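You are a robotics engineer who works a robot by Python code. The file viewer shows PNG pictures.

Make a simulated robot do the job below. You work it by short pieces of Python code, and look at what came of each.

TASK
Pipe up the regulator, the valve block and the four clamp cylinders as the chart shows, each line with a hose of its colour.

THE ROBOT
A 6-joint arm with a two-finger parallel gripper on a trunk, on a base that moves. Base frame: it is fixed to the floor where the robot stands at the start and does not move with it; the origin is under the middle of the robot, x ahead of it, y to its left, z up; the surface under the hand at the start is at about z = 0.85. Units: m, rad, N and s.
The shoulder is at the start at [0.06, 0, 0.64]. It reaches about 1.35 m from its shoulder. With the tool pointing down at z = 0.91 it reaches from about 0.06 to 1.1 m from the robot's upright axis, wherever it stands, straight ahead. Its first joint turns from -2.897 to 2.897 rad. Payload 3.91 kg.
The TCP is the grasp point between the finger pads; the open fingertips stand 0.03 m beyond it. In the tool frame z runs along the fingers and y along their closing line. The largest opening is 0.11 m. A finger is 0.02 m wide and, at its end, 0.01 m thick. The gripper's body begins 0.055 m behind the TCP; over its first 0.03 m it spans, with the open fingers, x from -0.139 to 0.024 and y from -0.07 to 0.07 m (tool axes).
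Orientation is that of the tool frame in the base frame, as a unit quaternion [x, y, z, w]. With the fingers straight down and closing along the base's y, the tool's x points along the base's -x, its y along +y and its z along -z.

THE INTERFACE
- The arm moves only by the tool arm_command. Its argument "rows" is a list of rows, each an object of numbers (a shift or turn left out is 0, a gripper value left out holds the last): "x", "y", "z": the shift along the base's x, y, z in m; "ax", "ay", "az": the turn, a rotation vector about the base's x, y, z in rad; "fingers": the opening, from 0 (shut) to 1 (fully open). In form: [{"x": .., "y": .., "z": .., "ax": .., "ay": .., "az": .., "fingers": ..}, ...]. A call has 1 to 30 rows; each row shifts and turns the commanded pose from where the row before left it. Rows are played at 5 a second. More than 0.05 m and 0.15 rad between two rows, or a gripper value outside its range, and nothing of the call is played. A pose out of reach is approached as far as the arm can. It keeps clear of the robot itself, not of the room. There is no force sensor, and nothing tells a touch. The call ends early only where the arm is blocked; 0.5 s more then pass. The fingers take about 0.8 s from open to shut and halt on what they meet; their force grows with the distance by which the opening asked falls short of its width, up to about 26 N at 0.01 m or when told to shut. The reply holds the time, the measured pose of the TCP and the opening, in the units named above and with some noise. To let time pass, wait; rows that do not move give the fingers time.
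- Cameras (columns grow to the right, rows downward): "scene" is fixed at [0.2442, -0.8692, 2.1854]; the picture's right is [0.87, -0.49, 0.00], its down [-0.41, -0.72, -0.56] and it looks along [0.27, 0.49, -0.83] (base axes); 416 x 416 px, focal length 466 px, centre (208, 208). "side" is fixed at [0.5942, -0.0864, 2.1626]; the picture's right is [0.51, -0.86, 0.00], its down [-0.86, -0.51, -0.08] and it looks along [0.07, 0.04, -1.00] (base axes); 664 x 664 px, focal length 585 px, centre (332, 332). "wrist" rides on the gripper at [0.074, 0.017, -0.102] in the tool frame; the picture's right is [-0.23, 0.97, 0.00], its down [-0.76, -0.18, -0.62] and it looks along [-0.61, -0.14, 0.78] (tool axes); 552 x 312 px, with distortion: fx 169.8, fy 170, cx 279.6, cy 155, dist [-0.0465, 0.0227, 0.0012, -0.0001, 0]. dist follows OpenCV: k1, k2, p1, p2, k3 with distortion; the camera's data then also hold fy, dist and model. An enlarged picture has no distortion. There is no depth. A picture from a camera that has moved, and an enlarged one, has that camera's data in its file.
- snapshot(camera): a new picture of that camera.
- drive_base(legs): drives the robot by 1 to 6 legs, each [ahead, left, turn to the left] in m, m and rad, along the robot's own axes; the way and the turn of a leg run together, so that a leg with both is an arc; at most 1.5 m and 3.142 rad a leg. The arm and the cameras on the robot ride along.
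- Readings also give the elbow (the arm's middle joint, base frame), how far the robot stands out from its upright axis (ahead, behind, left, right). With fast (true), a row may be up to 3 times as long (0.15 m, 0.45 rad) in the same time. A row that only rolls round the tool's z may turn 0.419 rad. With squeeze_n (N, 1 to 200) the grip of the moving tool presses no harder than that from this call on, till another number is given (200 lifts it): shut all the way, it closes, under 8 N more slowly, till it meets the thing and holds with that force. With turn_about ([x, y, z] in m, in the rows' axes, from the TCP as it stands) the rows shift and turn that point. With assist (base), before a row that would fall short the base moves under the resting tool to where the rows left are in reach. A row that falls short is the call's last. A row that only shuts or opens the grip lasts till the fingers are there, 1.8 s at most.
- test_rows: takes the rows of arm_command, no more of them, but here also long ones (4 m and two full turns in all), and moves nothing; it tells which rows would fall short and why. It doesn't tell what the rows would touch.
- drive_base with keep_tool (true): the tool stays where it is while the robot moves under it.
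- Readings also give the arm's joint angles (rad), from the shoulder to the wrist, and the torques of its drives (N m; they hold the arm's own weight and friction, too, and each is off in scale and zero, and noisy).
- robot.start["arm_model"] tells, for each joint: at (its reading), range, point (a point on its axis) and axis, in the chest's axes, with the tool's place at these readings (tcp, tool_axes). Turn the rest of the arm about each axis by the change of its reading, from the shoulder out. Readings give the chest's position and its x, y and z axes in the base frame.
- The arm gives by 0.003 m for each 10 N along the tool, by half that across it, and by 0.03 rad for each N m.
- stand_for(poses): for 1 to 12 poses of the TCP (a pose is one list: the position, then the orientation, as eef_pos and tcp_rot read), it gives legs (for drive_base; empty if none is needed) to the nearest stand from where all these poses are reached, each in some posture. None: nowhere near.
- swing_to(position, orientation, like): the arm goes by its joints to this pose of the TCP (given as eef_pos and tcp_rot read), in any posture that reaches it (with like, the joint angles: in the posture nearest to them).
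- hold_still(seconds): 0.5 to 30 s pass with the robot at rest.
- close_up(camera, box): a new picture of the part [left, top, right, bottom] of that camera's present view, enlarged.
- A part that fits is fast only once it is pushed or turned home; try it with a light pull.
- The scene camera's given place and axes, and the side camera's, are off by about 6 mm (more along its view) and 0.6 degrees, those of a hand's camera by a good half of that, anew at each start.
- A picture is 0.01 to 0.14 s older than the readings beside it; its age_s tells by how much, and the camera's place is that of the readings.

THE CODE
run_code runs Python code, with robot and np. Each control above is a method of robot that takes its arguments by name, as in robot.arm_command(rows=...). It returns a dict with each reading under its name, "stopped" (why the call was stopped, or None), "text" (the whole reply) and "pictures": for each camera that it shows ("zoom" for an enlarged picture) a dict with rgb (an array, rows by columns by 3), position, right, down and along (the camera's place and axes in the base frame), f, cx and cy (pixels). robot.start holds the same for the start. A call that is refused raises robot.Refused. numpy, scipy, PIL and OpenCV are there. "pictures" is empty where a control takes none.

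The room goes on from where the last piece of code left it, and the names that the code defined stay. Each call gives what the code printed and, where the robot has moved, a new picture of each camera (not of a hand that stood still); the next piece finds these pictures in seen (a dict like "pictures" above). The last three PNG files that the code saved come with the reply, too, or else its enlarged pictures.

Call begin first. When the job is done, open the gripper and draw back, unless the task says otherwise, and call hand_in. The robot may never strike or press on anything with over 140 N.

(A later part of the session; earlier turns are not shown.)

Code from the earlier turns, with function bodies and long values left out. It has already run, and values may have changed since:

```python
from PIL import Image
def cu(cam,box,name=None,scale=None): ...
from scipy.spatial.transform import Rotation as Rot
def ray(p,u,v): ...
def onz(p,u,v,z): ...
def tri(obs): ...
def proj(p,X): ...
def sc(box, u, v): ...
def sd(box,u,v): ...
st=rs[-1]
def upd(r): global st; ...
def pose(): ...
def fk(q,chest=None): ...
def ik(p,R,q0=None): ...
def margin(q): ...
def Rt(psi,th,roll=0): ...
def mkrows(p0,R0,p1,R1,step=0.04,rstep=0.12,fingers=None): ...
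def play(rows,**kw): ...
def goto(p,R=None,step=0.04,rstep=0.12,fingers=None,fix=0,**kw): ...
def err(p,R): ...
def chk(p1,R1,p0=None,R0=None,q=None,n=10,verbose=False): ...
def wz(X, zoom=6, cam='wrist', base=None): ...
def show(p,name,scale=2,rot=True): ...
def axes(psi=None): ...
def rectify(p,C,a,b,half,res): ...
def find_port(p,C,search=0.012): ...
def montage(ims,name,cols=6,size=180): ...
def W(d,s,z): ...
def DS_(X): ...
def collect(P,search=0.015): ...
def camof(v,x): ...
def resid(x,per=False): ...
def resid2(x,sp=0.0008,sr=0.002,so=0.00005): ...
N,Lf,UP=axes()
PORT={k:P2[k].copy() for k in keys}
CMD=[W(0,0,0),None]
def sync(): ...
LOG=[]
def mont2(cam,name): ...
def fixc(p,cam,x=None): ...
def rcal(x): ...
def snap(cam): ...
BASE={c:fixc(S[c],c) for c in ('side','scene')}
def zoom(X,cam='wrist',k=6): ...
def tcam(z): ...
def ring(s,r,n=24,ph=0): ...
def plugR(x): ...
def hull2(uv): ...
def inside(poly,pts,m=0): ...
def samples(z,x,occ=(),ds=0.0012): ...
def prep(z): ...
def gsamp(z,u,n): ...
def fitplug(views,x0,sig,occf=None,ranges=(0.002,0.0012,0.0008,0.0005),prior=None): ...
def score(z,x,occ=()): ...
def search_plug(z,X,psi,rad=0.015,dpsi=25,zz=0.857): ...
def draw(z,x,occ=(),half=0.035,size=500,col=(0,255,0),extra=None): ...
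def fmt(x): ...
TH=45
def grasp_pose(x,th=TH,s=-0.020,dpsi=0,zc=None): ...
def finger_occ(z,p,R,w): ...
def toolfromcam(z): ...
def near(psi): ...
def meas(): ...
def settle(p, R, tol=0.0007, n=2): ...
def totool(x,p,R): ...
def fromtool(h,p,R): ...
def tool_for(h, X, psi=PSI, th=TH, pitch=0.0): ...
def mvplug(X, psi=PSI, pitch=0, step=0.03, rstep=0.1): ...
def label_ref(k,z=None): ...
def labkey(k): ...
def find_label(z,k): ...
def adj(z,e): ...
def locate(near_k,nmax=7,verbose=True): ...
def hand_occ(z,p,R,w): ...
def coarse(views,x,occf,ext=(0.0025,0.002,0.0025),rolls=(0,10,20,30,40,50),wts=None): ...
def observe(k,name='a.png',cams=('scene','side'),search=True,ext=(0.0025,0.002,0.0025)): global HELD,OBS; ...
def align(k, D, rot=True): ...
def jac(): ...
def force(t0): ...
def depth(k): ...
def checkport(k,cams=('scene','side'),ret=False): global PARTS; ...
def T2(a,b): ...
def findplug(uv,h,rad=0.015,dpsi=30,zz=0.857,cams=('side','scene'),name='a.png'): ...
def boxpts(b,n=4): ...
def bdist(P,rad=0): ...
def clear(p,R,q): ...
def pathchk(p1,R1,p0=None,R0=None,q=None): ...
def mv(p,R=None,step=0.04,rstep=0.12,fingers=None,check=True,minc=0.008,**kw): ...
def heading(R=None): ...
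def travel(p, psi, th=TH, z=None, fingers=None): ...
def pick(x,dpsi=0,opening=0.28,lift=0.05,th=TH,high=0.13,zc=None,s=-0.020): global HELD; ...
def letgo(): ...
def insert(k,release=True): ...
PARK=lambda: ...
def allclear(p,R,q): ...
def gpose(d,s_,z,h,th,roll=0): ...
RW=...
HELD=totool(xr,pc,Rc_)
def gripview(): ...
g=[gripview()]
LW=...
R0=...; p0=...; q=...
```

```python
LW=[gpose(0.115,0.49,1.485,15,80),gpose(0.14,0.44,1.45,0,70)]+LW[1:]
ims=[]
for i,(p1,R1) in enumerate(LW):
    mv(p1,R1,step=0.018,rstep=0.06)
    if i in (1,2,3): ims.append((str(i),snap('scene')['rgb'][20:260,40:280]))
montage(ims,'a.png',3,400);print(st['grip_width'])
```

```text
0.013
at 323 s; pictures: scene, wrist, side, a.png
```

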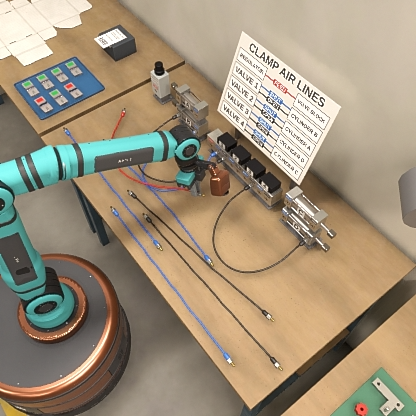

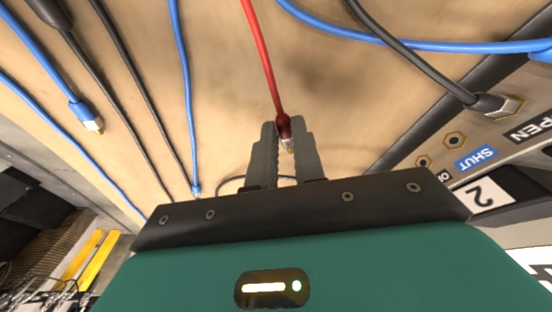

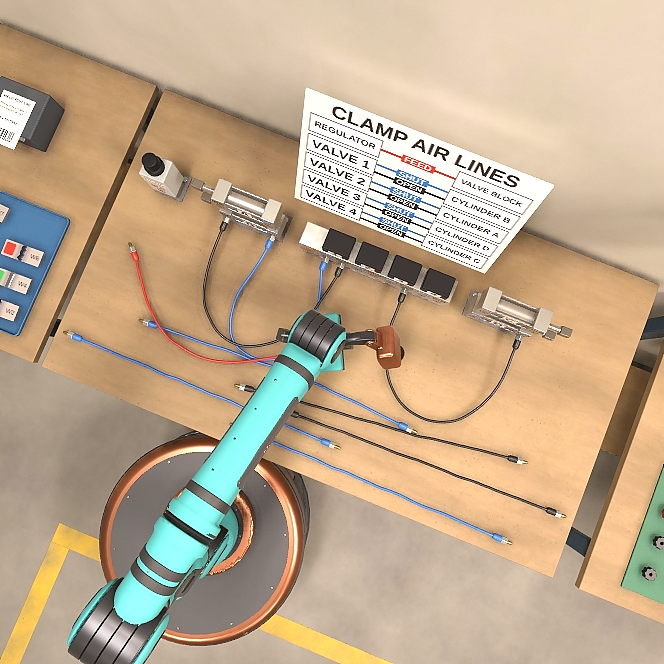

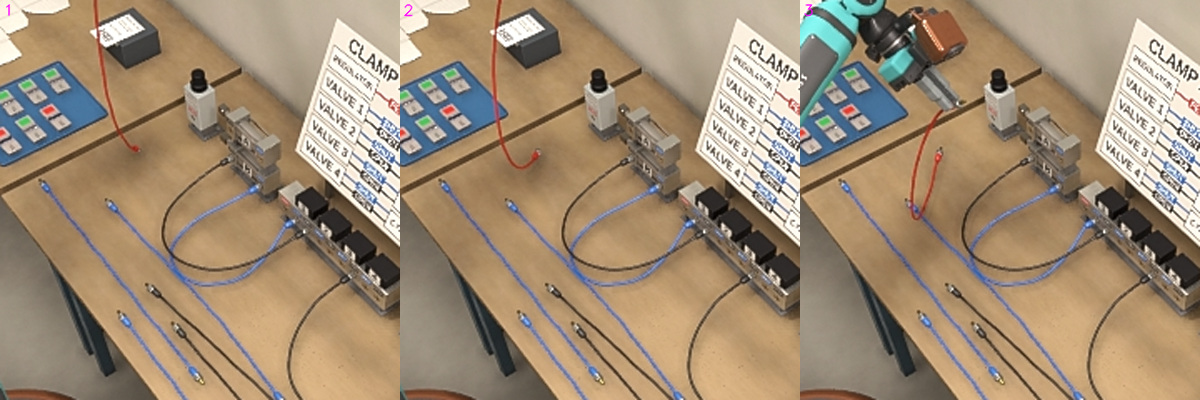

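```python
mv(*gpose(0.165,-0.035,0.860,-55,9),step=0.012);print(st['grip_width'],(meas()[0]-CMD[0])*1000)
play([dict(fingers=0.28)])
mv(CMD[0]+UP*0.15,step=0.025)
travel(W(0.25,-0.3,1.2),-20,30)
x=findplug((133,251),50)
```

```text
0.013 [-5.2221 -1.8058  2.736 ]
8.0 [0.6192 0.4534 0.8572] dsz [0.1377 0.4788 0.8572] head 53.1 pitch 0.7 roll 30 [(105, 108), (79, 95)]
at 329 s; pictures: scene, wrist, side, a.png
```

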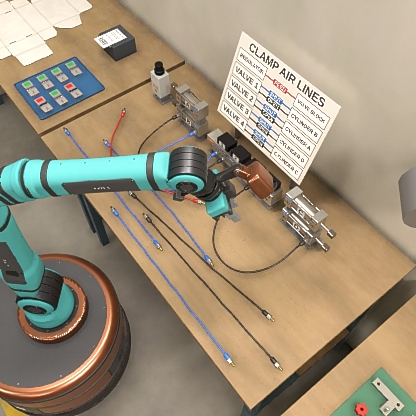

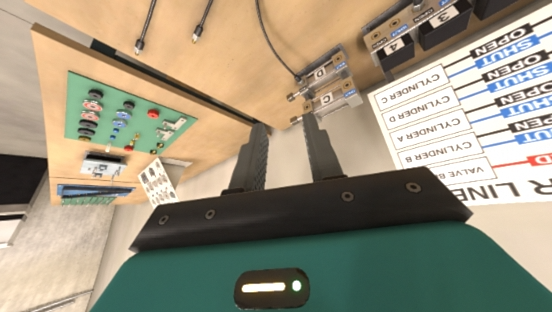

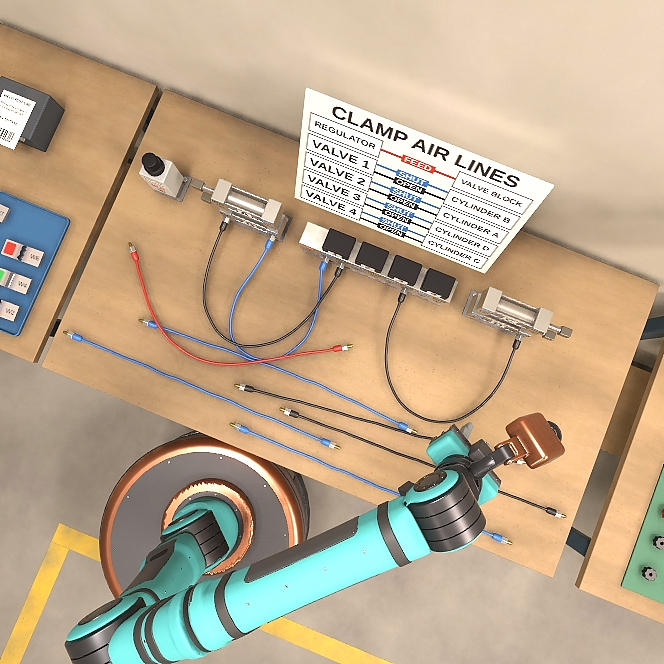

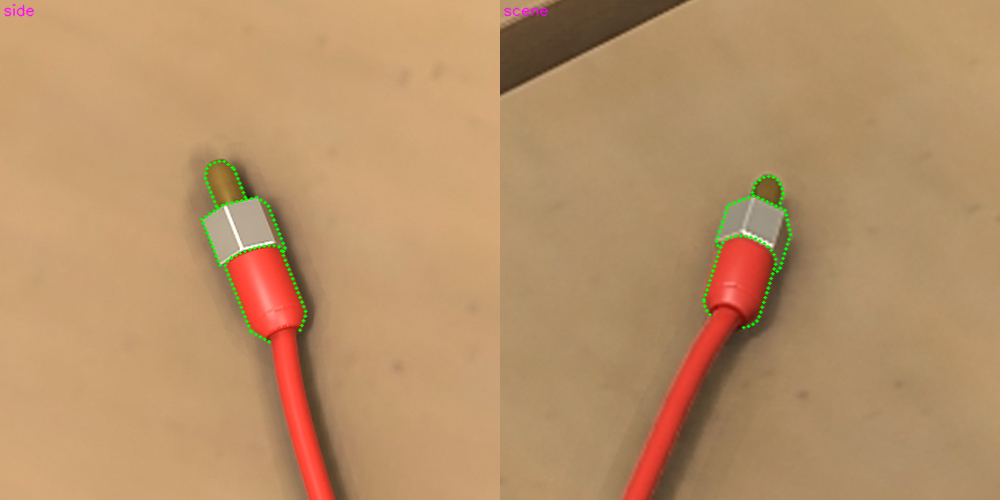

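```python
print(np.round(np.array(LOG[-42:]),1))
def rezero():
    p=CMD[0].copy();R=CMD[1];n=len(LOG)
    for dv in [(0.012,0.012,0.012),(-0.012,-0.012,-0.012),(0.012,-0.012,0.012),(-0.012,0.012,-0.012),(0.012,0.012,0.012),(0,0,0)]: mv(p+np.array(dv),R,check=False)
    m=np.mean(LOG[n:],0);print('rezero',np.round(m,2))
    CMD[0]=CMD[0]+m[:3]/1000;CMD[1]=Rot.from_rotvec(np.radians(m[3:])).as_matrix()@CMD[1]
travel(W(0.2,0.3,1.1),40,45);rezero()
```

```text
[[-2.  -0.5  0.9  0.3 -0.2  0.2]
 [-1.5 -0.4  2.   0.3 -0.2  0.2]
 [-2.2 -1.4  2.8  0.3 -0.1  0.2]
 [-2.1 -0.6  2.5  0.3 -0.1  0.2]
 [-3.4 -0.5  2.7  0.3 -0.1  0.2]
 [-2.3 -1.2  1.3  0.4 -0.2  0.2]
 [-2.  -1.1  1.6  0.4 -0.1  0.2]
 [-2.6 -1.3  1.6  0.2  0.3  0.1]
 [-5.3 -1.9  2.3  0.1  0.4 -0.1]
 [-6.3 -1.9  1.3  0.2  0.3  0. ]
 [-6.7 -1.6  1.8  0.2  0.4  0.1]
 [-8.4 -1.9  2.1  0.2  0.6  0.2]
 [ 1.  -0.4  1.3  0.3 -0.4  0.2]
 [-2.5 -1.   1.3  0.2 -0.4  0.1]
 [-3.  -0.4  2.7  0.2 -0.1  0.1]
 [-3.3 -1.   2.9  0.2 -0.1  0. ]
 [-4.6 -0.9  1.8  0.3 -0.4 -0.1]
 [-4.4  0.9  2.1  0.3 -0.1 -0.1]
 [-3.1  0.1  2.6  0.2  0.4 -0. ]
 [-3.7 -0.1  3.4  0.2  0.1 -0. ]
 [-4.2 -0.9  3.   0.2  0.3 -0.1]
 [-4.3 -1.8  2.4  0.3  0.  -0. ]
 [-1.8 -2.9  2.5  0.5  0.  -0.2]
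 [-3.9 -2.1  2.   0.5  0.  -0.2]
 [-3.5 -1.7  3.   0.5  0.  -0.2]
 [-2.8 -1.5  2.7  0.5  0.2 -0.1]
 [-2.  -1.9  3.   0.3 -0.  -0.1]
 [-3.4 -1.5  3.1  0.1 -0.1  0.2]
 [-2.8 -0.9  3.1  0.4  0.   0.1]
 [-2.4 -0.5  3.7  0.1 -0.1  0.1]
 [-3.9 -1.1  4.8  0.2 -0.2  0.1]
 [-3.7 -2.6  6.3  0.5 -0.1 -0.1]
 [-2.8 -2.8  3.7  0.2 -0.3 -0.2]
 [-3.6 -0.4  3.5 -0.  -0.3  0.1]
 [-3.1 -1.7  2.9 -0.1 -0.5 -0.1]
 [-4.3 -1.5  4.1 -0.4 -0.4 -0.1]
 [-4.2 -1.7  3.1 -0.8 -0.1  0.3]
 [-2.9 -2.   3.3 -0.7 -0.2 -0.1]
 [-4.5 -0.4  3.  -0.8 -0.2 -0.2]
 [-5.  -1.6  2.5 -0.4 -0.4 -0.2]
 [-5.4 -1.9  3.8 -0.4 -0.4 -0.2]
 [-3.6 -1.   1.7 -0.1 -0.3 -0.2]]
rezero [-3.09 -0.91  3.47  0.24 -0.43 -0.16]
at 339 s; pictures: scene, wrist, side
```

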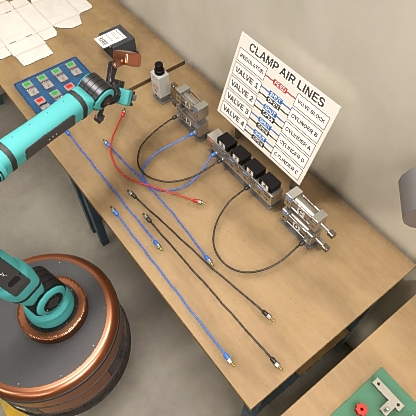

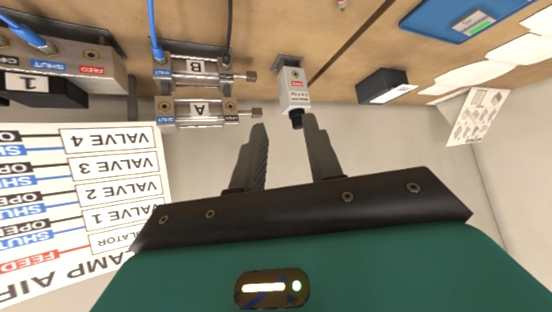

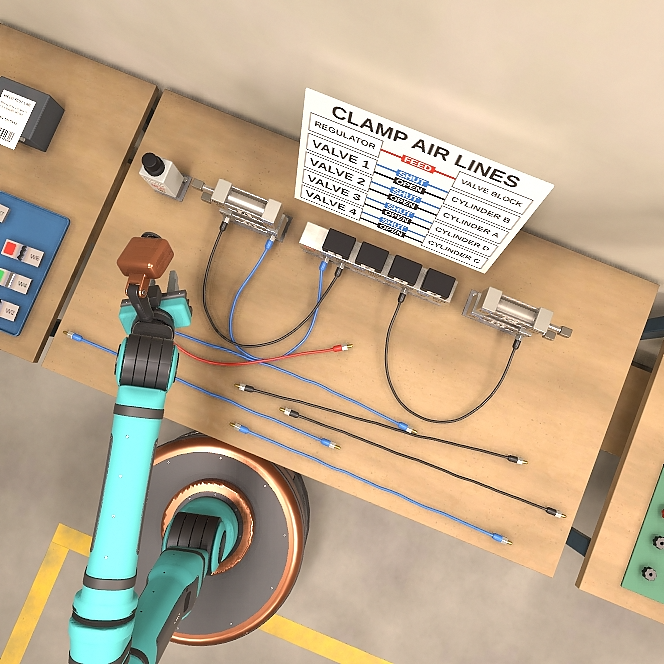

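```python
def pick(x,dpsi=0,opening=0.28,lift=0.05,th=TH,high=0.14,zc=None,s=-0.020):
    global HELD
    pg,Rg=grasp_pose(x,th=th,dpsi=dpsi,zc=zc,s=s)
    travel(pg+UP*high,np.degrees(x[3])+dpsi,th,fingers=opening);rezero();mv(pg+UP*high,Rg)
    mv(pg+UP*0.02,Rg,step=0.03);e=meas()[0]-CMD[0];e[2]=0
    mv(pg+UP*0.004-0.5*e,Rg,step=0.008);e2=meas()[0]-CMD[0]
    mv(pg-0.5*e-UP*(0.0003+0.6*np.clip(e2[2],-0.001,0.003)),Rg,step=0.004)
    pm=meas()[0]
    if pm[2]-pg[2]>0.0005: mv(CMD[0]-UP*min(0.002,0.8*(pm[2]-pg[2])))
    play([dict(fingers=0.0)]);play([dict(x=0.0)])
    pc,Rc_=meas();print('grasp err',np.round((pc-pg)*1000,1),'width',st['grip_width'])
    h=totool(x,pc,Rc_);e=Rot.from_matrix(h[1]).as_matrix();a=e[:,0].copy();a[1]=0;a/=np.linalg.norm(a)
    v=np.cross(e[:,0],a);c=h[0]+e[:,0]*s;c[1]=0.0005
    HELD=(c-a*s,Rot.from_rotvec(v).as_matrix()@e)
    if lift: mv(CMD[0]+UP*lift,step=0.02);print('lifted, width',st['grip_width'])
pick(x)
mvplug(PORT['R']-N*0.08+UP*0.012,15)
mvplug(PORT['R']-N*0.035,step=0.02)
x=observe('R','c.png')
```

```text
rezero [ 0.43 -0.61  0.88  0.13 -0.   -0.09]
grasp err [-1.3  0.  -0.5] width 0.0148
lifted, width 0.0147
locate ['lBO', 'lBS', 'AS'] e [-0.  -1.1  0.  -0.1  0.7  0.4] res 1.2
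held [-9.9  0.5 38.6] moved [-0. -0. -1.] nut d,s,z [36.5  0.6 -0.1] tip s,z [ 0.6 -0.1] dhead 0.0 pitch 0.2 [(39, 45), (41, 43)]
at 355 s; pictures: scene, wrist, side, c.png
```

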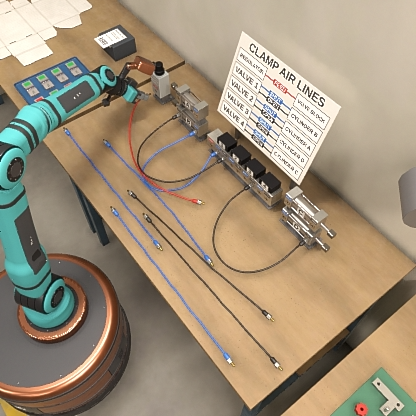

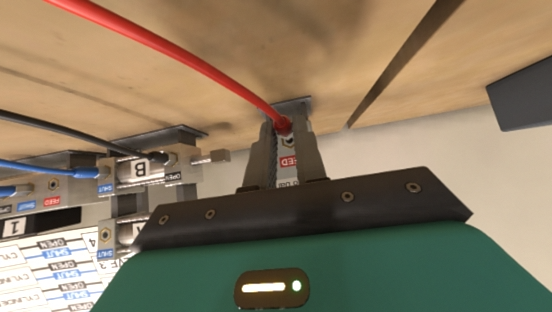

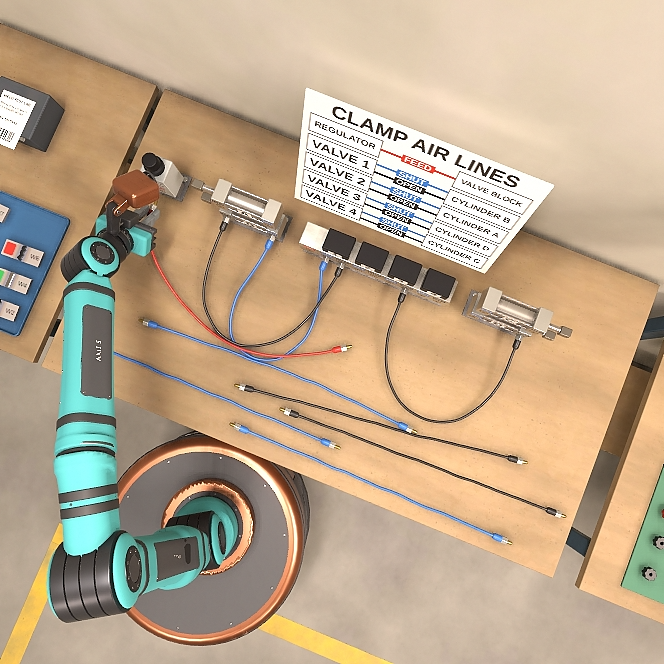

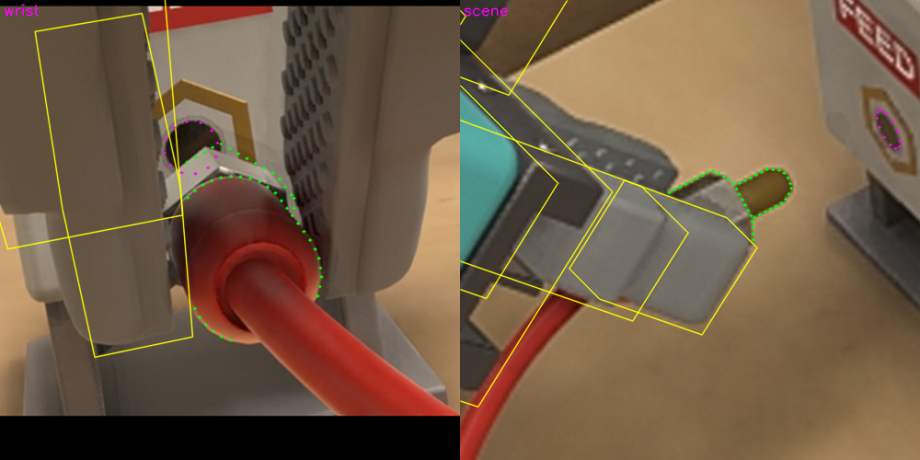

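```python
print(clear(CMD[0]+N*0.038,CMD[1],np.array(st['joint angles'])))
if insert('R'):
    PARK()
    montage(checkport('R'),'b.png',2,400)
    x=findplug((345,348),-48,name='c.png')
```

```text
(np.float64(0.01289148093426884), 'knob', 'hand')
locate ['lBO', 'lBS', 'AS', 'lAS'] e [-0.4 -0.7  0.2  0.1  0.6  0.4] res 0.7
held [-9.6  0.6 39. ] moved [0.2 0.1 0.4] nut d,s,z [16.1  0.6 -0.9] tip s,z [ 0.7 -1. ] dhead 0.2 pitch -0.7 [(35, 44), (41, 42), (16, 16)]
locate ['lBO', 'lBS', 'AS', 'lAS'] e [-0.   0.3  0.3  0.1  0.4 -0.4] res 1.0
held [-9.3  0.3 39. ] moved [ 0.3 -0.3  0. ] nut d,s,z [17.2 -0.   0.5] tip s,z [-0.1  0.2] dhead -0.2 pitch -1.3 [(31, 43), (37, 41), (14, 18)]
in [ 9.4 -0.8 -0.3] [5.1 2.1 0.1]
0.001 [ 4.8 -0.5 -0.3] [13.3  3.6  1.6]
-0.003 [-0.6 -0.9 -0.7] [11.3  3.6  2.4]
-0.005 [-0.6 -1.  -0.6] [17.2  2.6  0.9]
pull [-0.5 -1.1 -0.9] [-6.5  0.6  0. ]
R nut d,s,z [-0.6 -0.6  0.1] dhead -0.6 pitch 0.1 [(62, 84), (83, 87)]
7.6 [ 0.66   -0.0743  0.8558] dsz [ 0.175  -0.0491  0.8558] head -50.6 pitch -1.4 roll 31 [(88, 104), (80, 108)]
at 369 s; pictures: scene, wrist, side, a.png, b.png, c.png
```

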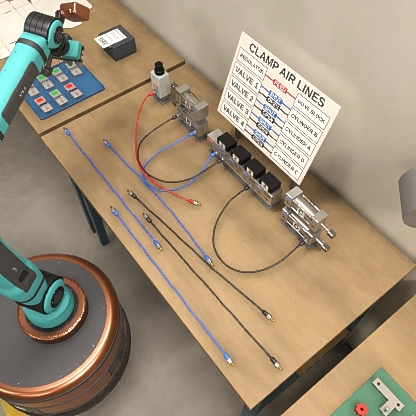

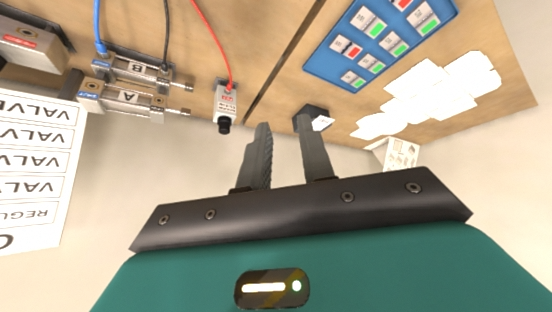

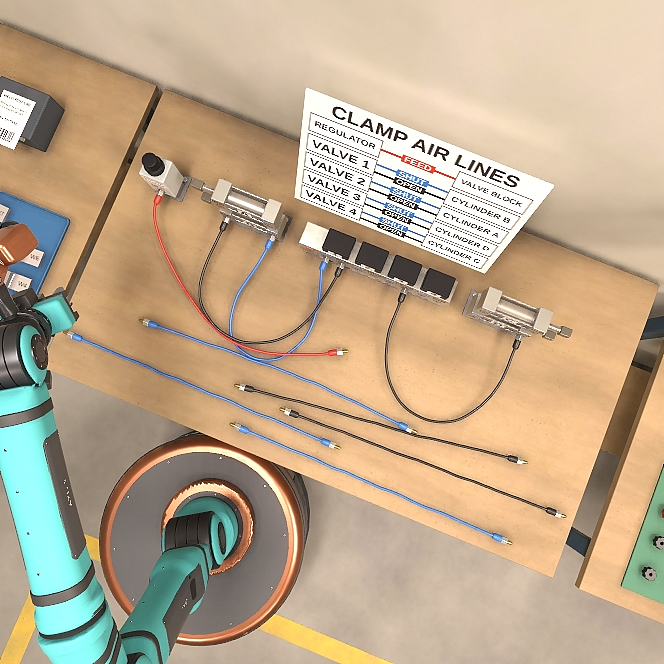

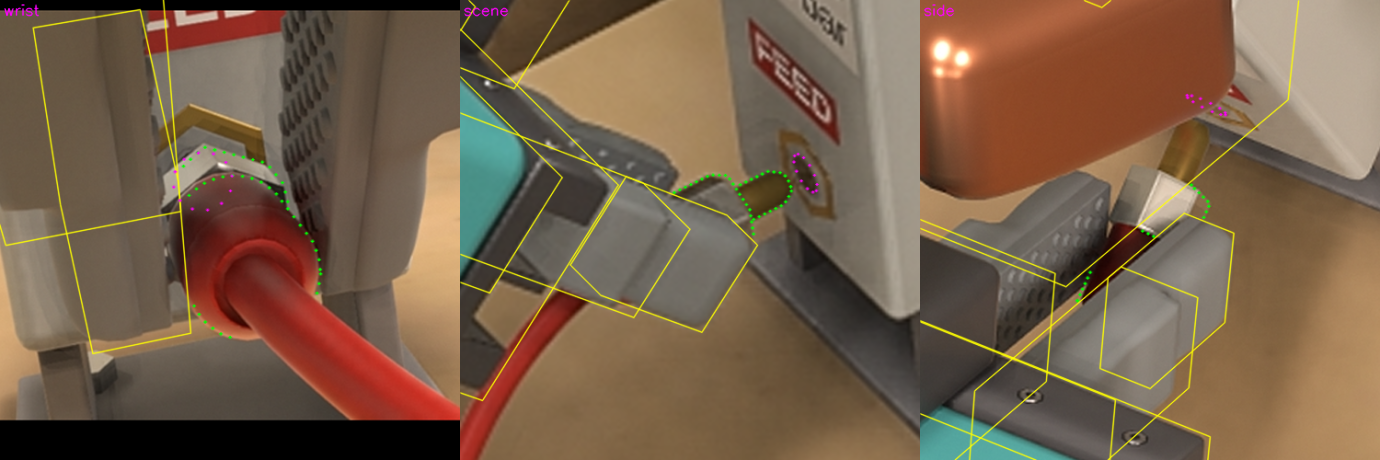

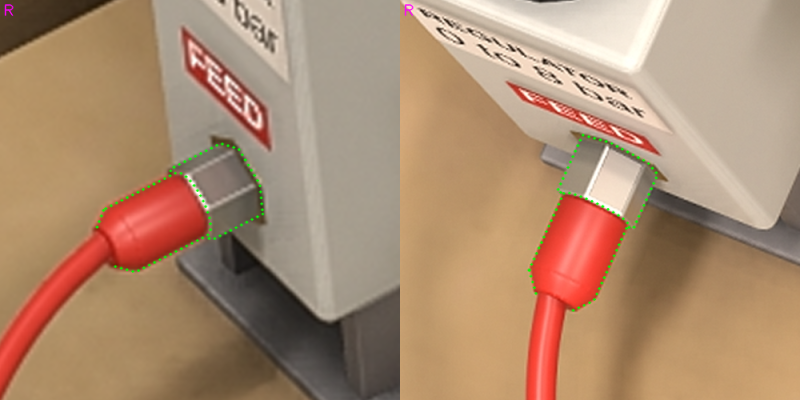

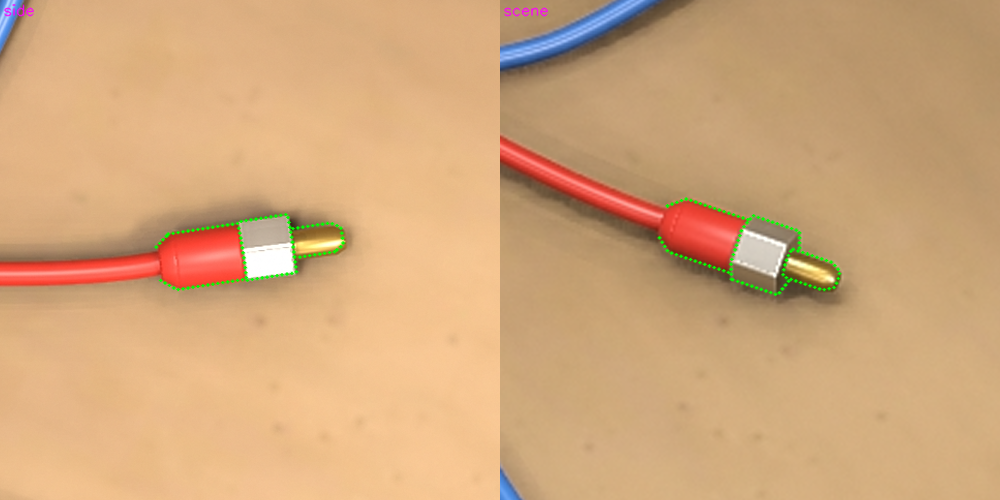

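```python
def flat(x):
    x=x.copy()
    if abs(x[2]-0.857)<0.002 and abs(x[4])<np.radians(4): x[2]=0.857;x[4]=0
    return x
travel(W(0.25,0.05,1.1),-10,40)
pick(flat(x),opening=0.26,lift=0.08)
mvplug(W(0.13,0.04,0.955),-20)
mvplug(PORT['F']-N*0.075+UP*0.04,3)
mvplug(PORT['F']-N*0.055+UP*0.005,step=0.02)
mvplug(PORT['F']-N*0.035,step=0.02)
x=observe('F','c.png')
```

```text
rezero [-1.44 -0.28 -0.63 -0.22  0.04  0.17]
grasp err [ 0.1  0.6 -0.7] width 0.0153
lifted, width 0.0153
locate ['lBS', '2S', 'l2S', '2O', 'l2O', '3S', 'l3S', 'lBO', 'AO', 'lAO', 'l3O'] e [-0.4 -0.  -0.1 -0.3  1.   0.2] res 0.8
held [-9.9  0.8 39.6] moved [-0.2  0.3  0.2] nut d,s,z [34.1  0.2 -0.8] tip s,z [ 0.2 -0.9] dhead 0.0 pitch -0.4 [(38, 43), (44, 47)]
at 390 s; pictures: scene, wrist, side, c.png
```

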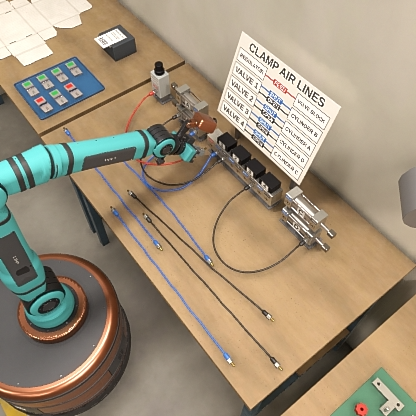

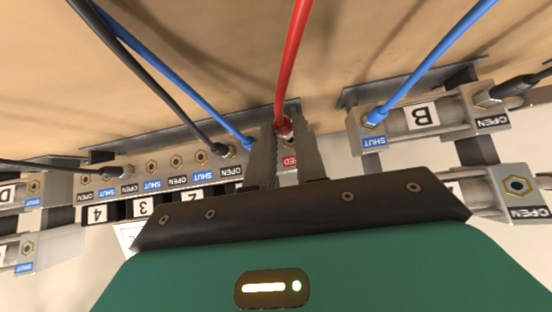

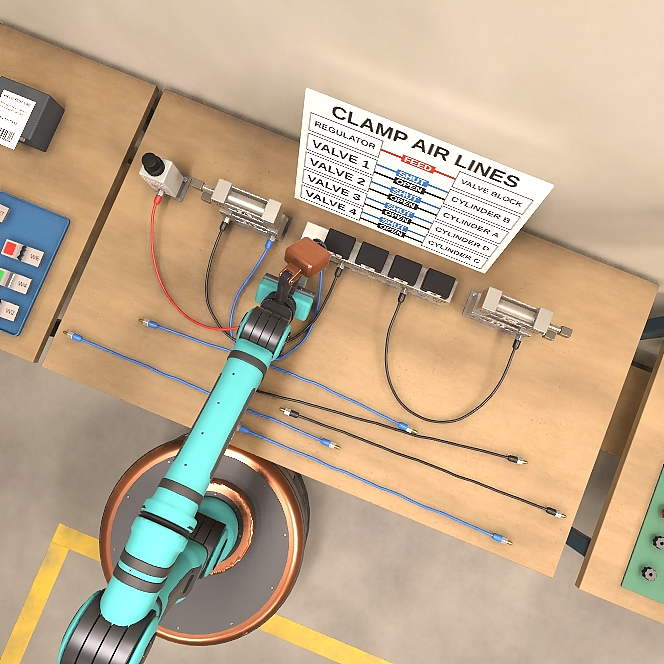

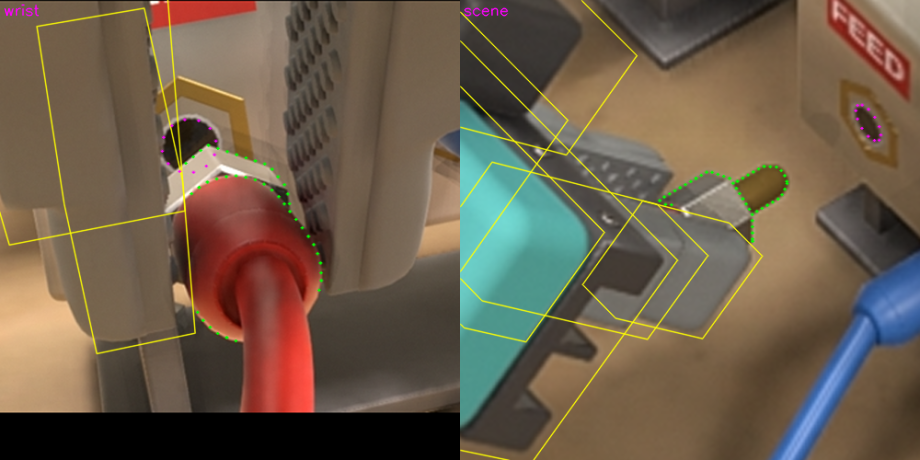

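```python
if insert('F'):
    travel(W(0.25,-0.35,1.2),-20,30)
    x=findplug((146,322),100,name='c.png')
    PARK()
    montage(checkport('F'),'b.png',2,400)
```

```text
locate ['l1O', 'lBS', '2S', 'l2S', '2O', 'l2O', '3S', 'l3S', 'lBO', 'l3O'] e [ 0.8  0.5 -0.4 -0.4 -0.2  0.1] res 0.6
held [-10.    0.6  39.9] moved [-0.1 -0.2  0.3] nut d,s,z [15.7 -0.4  0. ] tip s,z [-0.4 -0.1] dhead -0.3 pitch -0.8 [(40, 42), (41, 46)]
in [ 9.8 -0.2 -0.1] [ 4.5 -0.9 -0.7]
0.001 [ 4.9 -0.3  0.1] [13.3  1.2  0.8]
-0.003 [ 0.4 -0.2  0. ] [10.3  0.7  1.6]
-0.005 [ 0.4 -0.2  0. ] [14.3 -0.6  1.2]
pull [ 0.3 -0.2 -0.1] [-8.1  0.6 -1. ]
7.1 [0.4917 0.3404 0.8567] dsz [0.2804 0.3858 0.8567] head 101.4 pitch 1.0 roll 33 [(106, 106), (90, 99)]
F nut d,s,z [-0.1  0.2 -0.3] dhead -0.1 pitch 0.8 [(72, 83), (76, 82)]
at 407 s; pictures: scene, wrist, side, a.png, c.png, b.png
```

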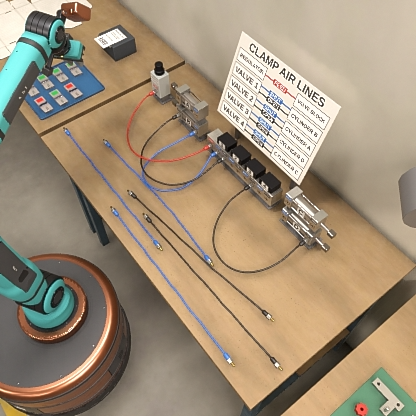

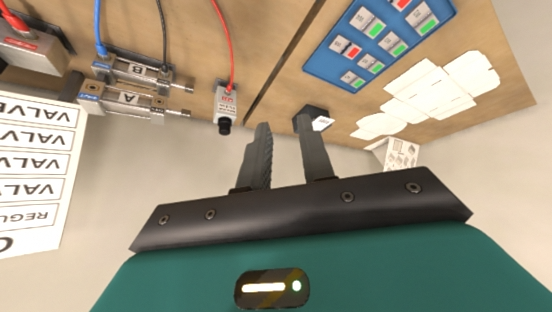

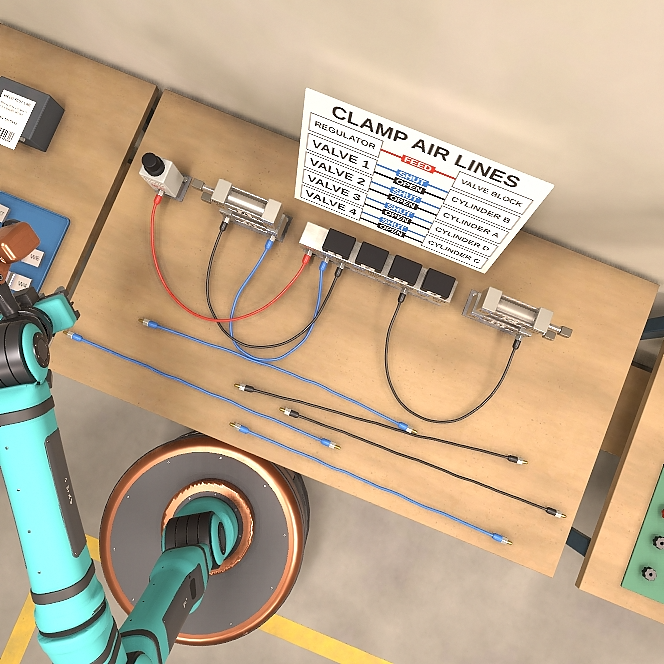

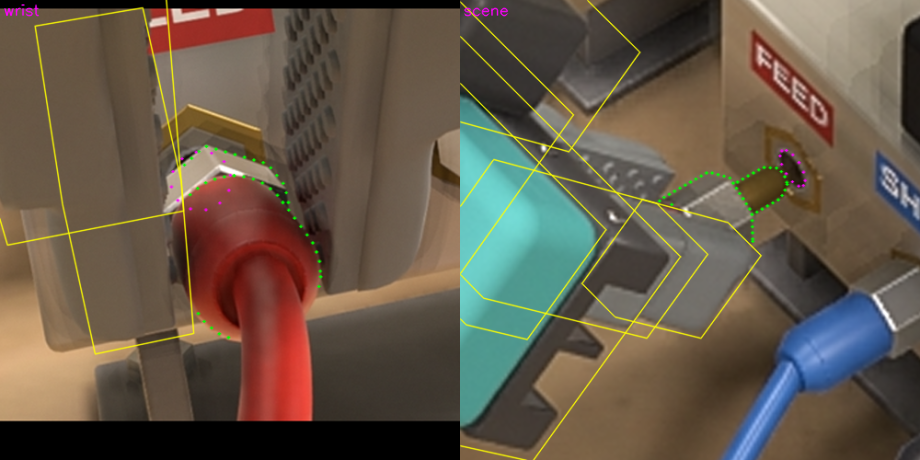

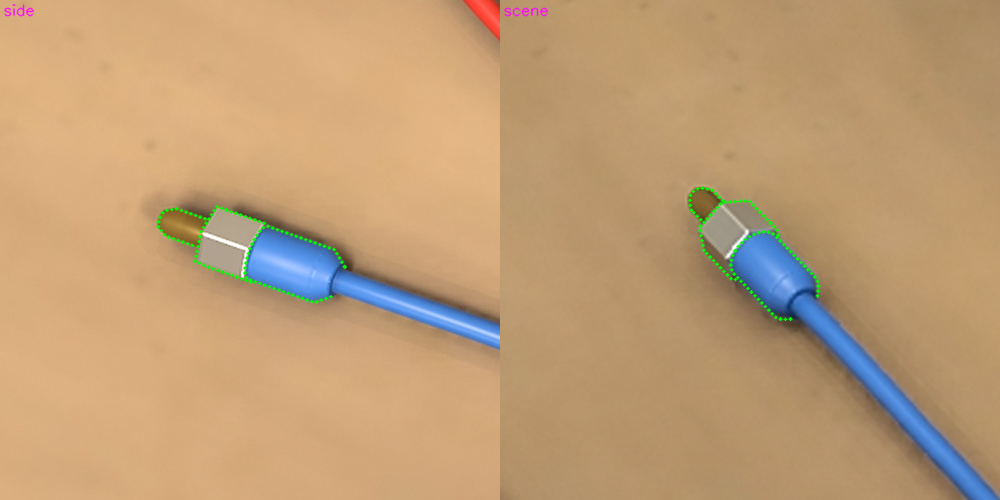

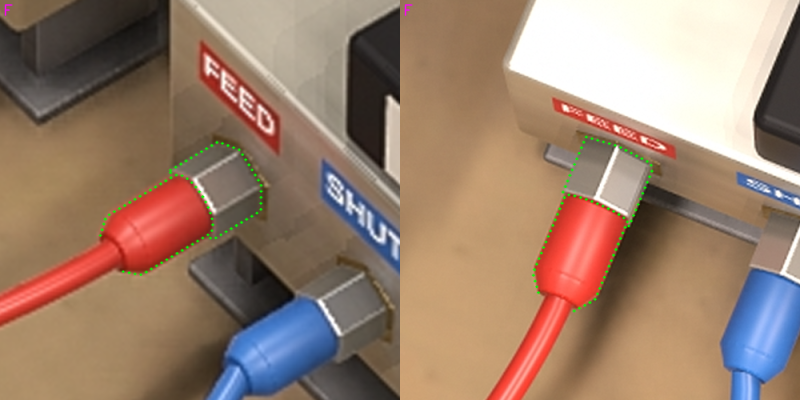

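```python
pick(flat(x),opening=0.28)
mvplug(W(0.27,0.41,1.05),90)
mvplug(W(0.15,0.39,1.17),70)
```

```text
rezero [ 1.31 -0.88 -0.82 -0.47 -0.09  0.17]
grasp err [0.7 1.1 0.2] width 0.015
lifted, width 0.015
at 423 s; pictures: scene, wrist, side
```

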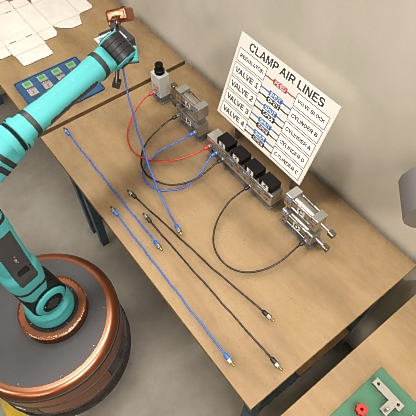

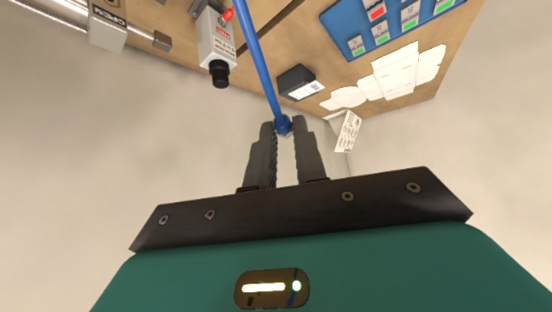

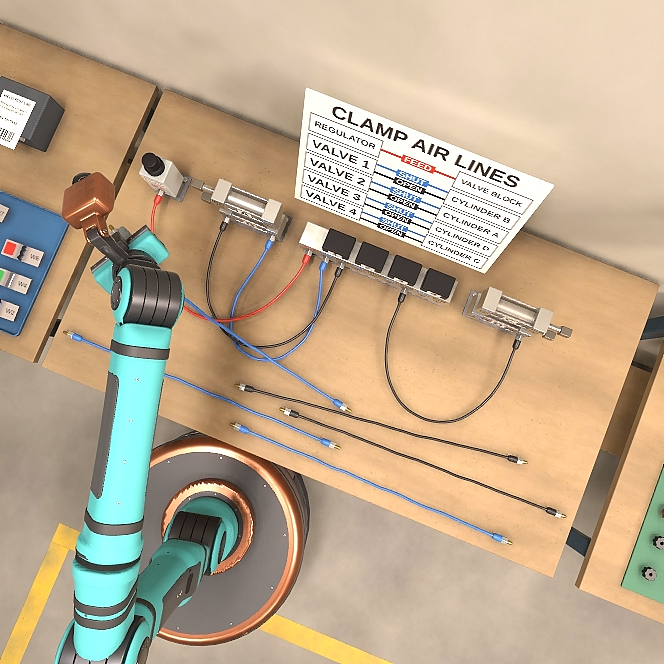

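```python
def mvp(d,s_,z,h,pitch=0,step=0.02,rstep=0.07):
    p1,R1=tool_for(HELD,W(d,s_,z),h,th=TH+pitch,pitch=pitch);return mv(p1,R1,step,rstep)
mvp(0.16,0.22,1.35,50,15)
mvp(0.12,0.02,1.49,30,30)
mvp(0.085,-0.035,1.51,28,30,step=0.012)
upd(robot.hold_still(seconds=1.5))
```

```text
at 434 s; pictures: scene, wrist, side
```

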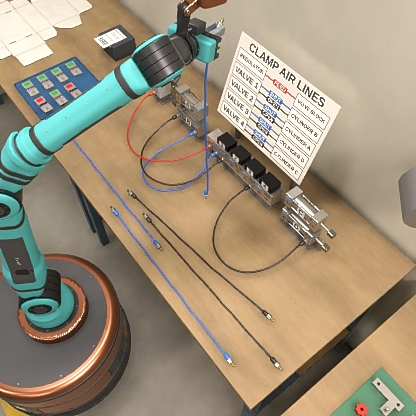

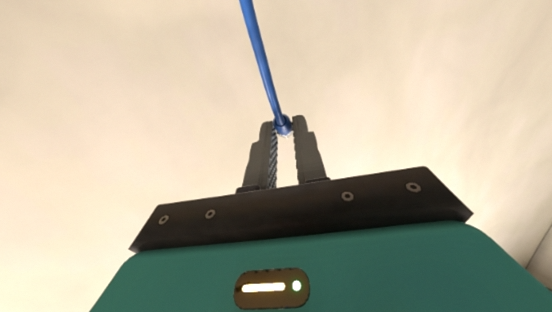

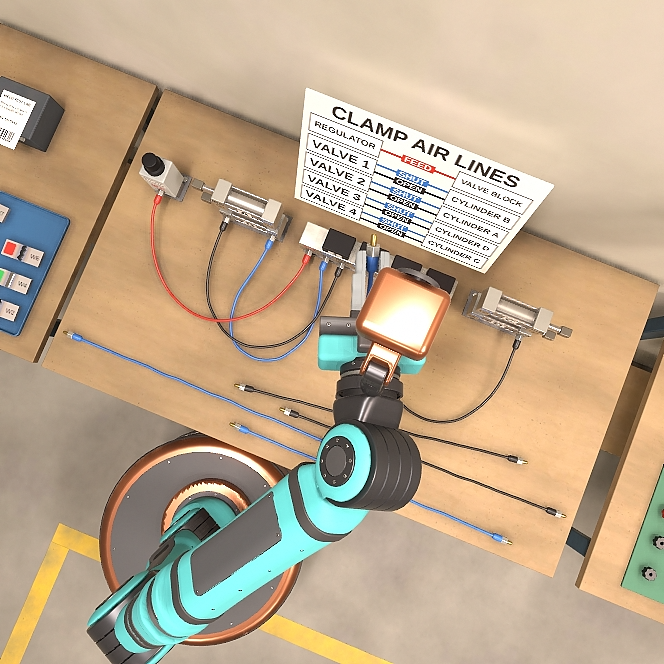

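```python
print(DS_(onz(BASE['scene'],207,198,0.87)))
mvp(0.095,-0.025,1.475,28,28,step=0.012)
mvp(0.14,0.03,1.44,28,25,step=0.015)
mvp(0.19,0.11,1.35,30,18)
mvp(0.18,0.19,1.2,25,8)
im1=snap('scene')['rgb']
mvp(0.11,0.19,1.05,14,0)
mvplug(PORT['AS']-N*0.07+UP*0.008)
mvplug(PORT['AS']-N*0.035,step=0.02)
x=observe('AS','c.png')
```

```text
[ 0.1413 -0.0586  0.87  ]
locate ['AO', 'lAO', 'lF', 'lBO', 'l1S', 'l1O', '2S', 'l2S', '2O', 'l2O'] e [ 0.7  0.4 -0.7 -0.7  0.8  0.8] res 0.9
held [-8.1  0.5 38.6] moved [-0.4  0.  -0.7] nut d,s,z [34.3  0.8  1.8] tip s,z [0.7 1.9] dhead -0.3 pitch 0.2 [(35, 45), (32, 39)]
at 450 s; pictures: scene, wrist, side, c.png
```

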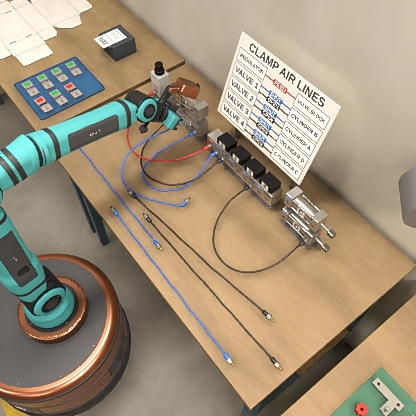

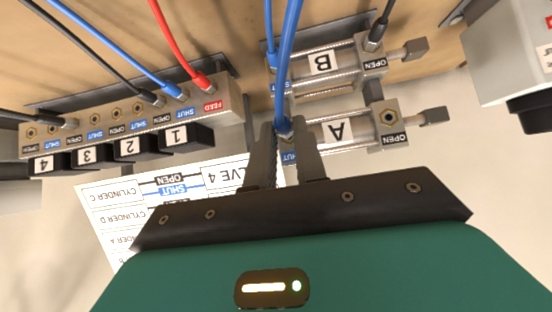

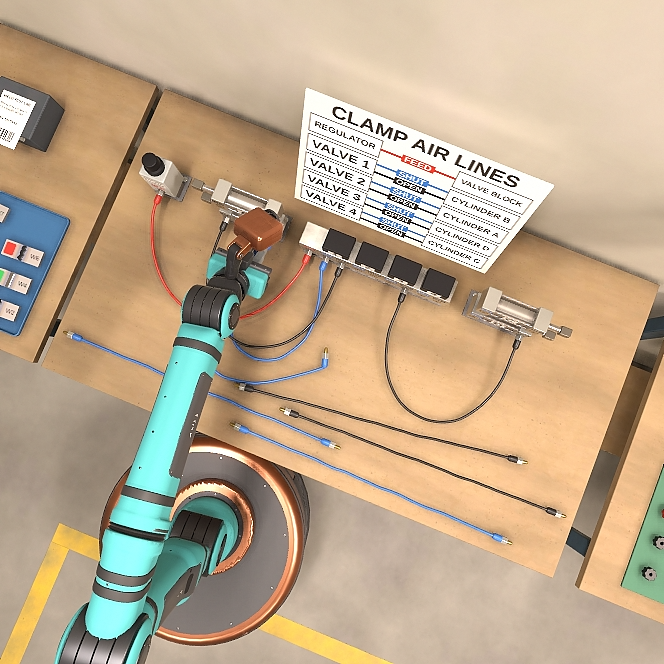

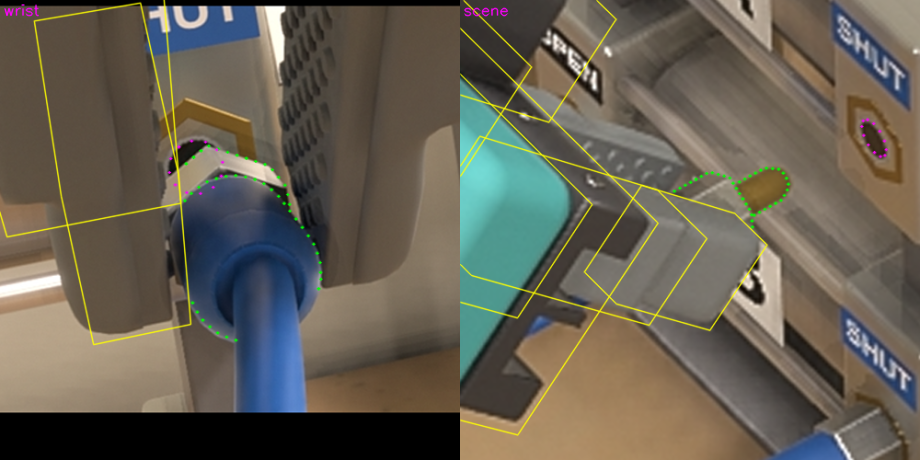

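```python
if insert('AS'):
    PARK()
    montage(checkport('AS'),'b.png',2,400)
    x=findplug((325,355),20,dpsi=45,name='c.png')
```

```text
locate ['AO', 'lAO', 'lF', 'lBO', 'l1S', 'l1O', '2S', 'l2S', '2O', 'l2O'] e [-0.3  0.5  0.4  0.3 -0.4 -0.4] res 0.8
held [-8.3  0.4 38.5] moved [-0.2 -0.1 -0. ] nut d,s,z [16.  -0.7 -1.1] tip s,z [-0.8 -1. ] dhead -0.5 pitch 0.2 [(37, 44), (34, 39)]
locate ['AO', 'lAO', 'lF', 'lBO', 'l1S', 'l1O', '2S', 'l2S', '2O', 'l2O'] e [ 0.7  0.1  0.2 -0.6  0.1  1.1] res 0.8
held [-8.3  0.3 38.5] moved [ 0.1 -0.1 -0.1] nut d,s,z [17.   0.3 -0.1] tip s,z [ 0.1 -0. ] dhead -0.8 pitch 0.3 [(38, 45), (36, 39)]
in [ 9.1 -0.3  0. ] [4.5 0.7 2.3]
0.001 [ 4.8 -0.3  0.1] [10.6 -0.5  4.5]
-0.003 [ 0.2 -0.4  0.1] [10.4 -0.3  2.3]
-0.005 [-0.2 -0.4  0.1] [14.1 -0.4  2.4]
pull [-0.  -0.6 -0.1] [-11.6  -0.3  -0.6]
AS nut d,s,z [-0.1  0.1 -0.3] dhead -0.4 pitch 0.8 [(74, 85), (77, 85)]
7.7 [ 0.6375 -0.0448  0.8568] dsz [ 0.193  -0.0166  0.8568] head 25.1 pitch 0.8 roll 29 [(101, 105), (94, 102)]
at 464 s; pictures: scene, wrist, side, a.png, b.png, c.png
```

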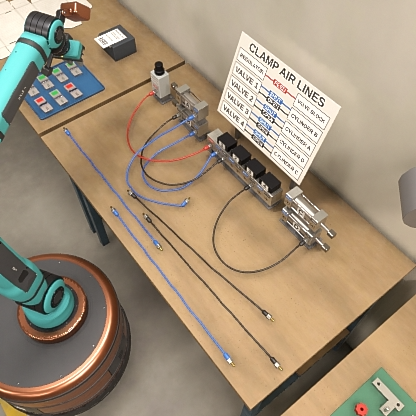

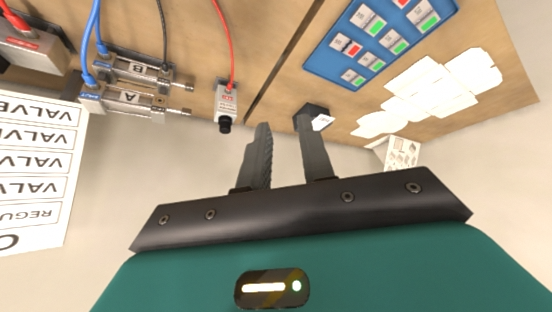

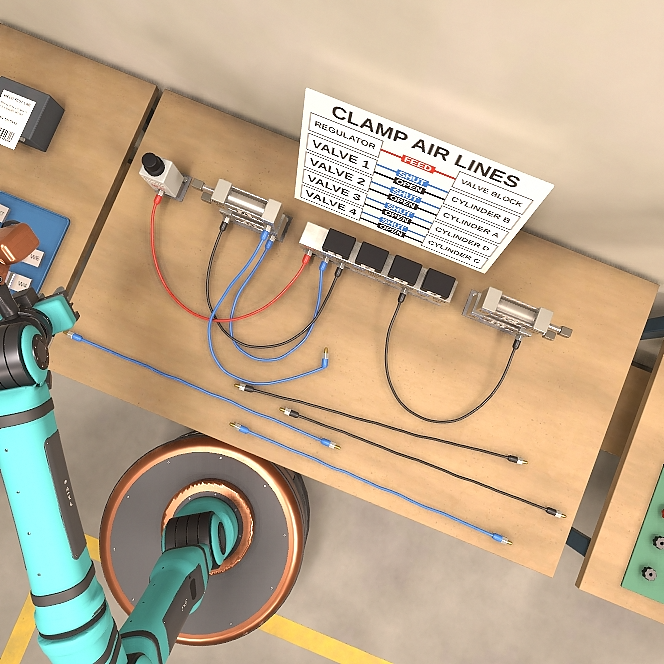

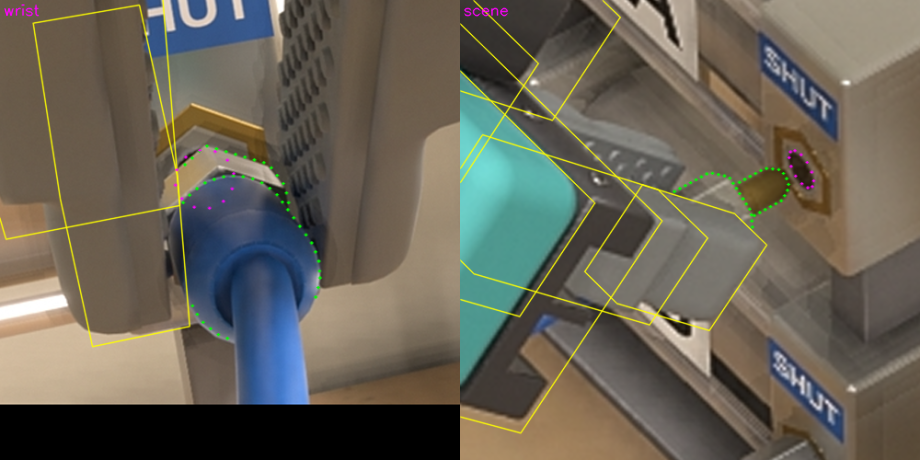

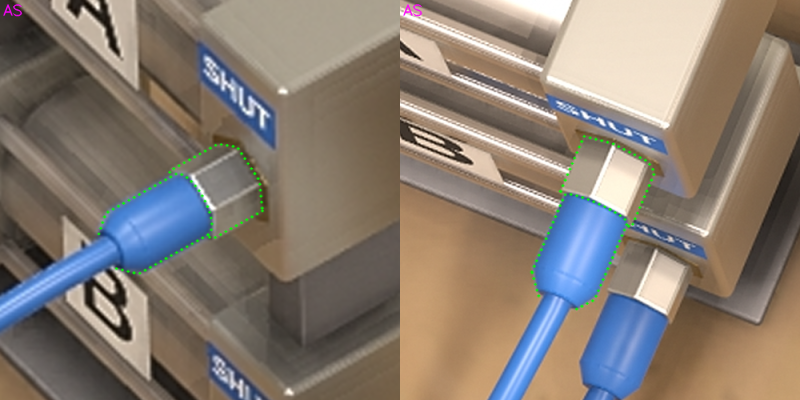

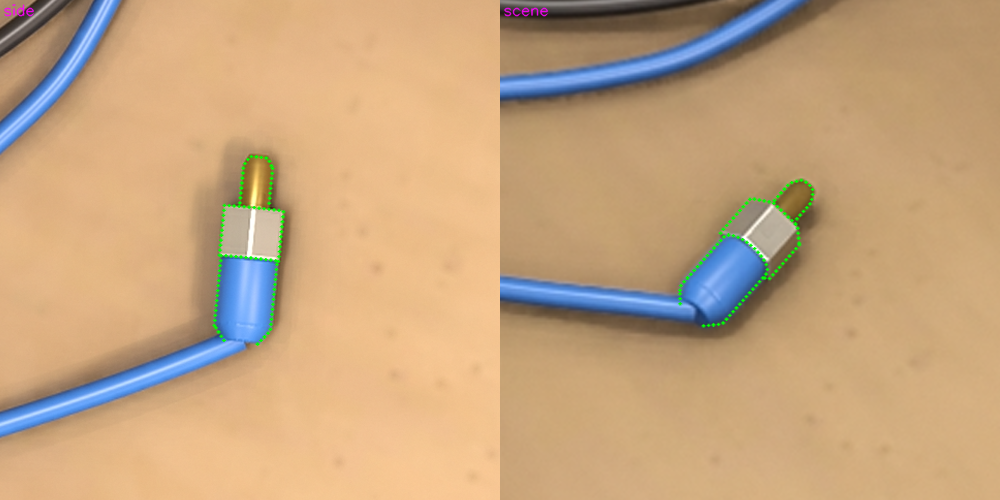

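```python
travel(W(0.25,0.05,1.12),25,42)
pick(flat(x),opening=0.26)
mvplug(PORT['2S']-N*0.10+UP*0.012+Lf*(-0.005),5)
mvplug(PORT['2S']-N*0.04,step=0.02)
x=observe('2S','c.png')
```

```text
rezero [ 0.23 -0.89 -0.75  0.34 -0.06 -0.23]
grasp err [ 0.5  0.6 -0.1] width 0.0152
lifted, width 0.0152
locate ['3S', 'l1S', 'l3O', 'lF', '4S', 'l4S', '4O', 'l4O', 'lBS'] e [ 0.6  0.7  0.4 -0.3  1.2 -0.5] res 0.6
held [-7.7  0.5 38.1] moved [ 0.1  0.  -1.1] nut d,s,z [40.3  0.4  1.5] tip s,z [0.4 1.6] dhead 0.1 pitch 0.2 [(37, 44), (39, 42)]
at 482 s; pictures: scene, wrist, side, c.png
```

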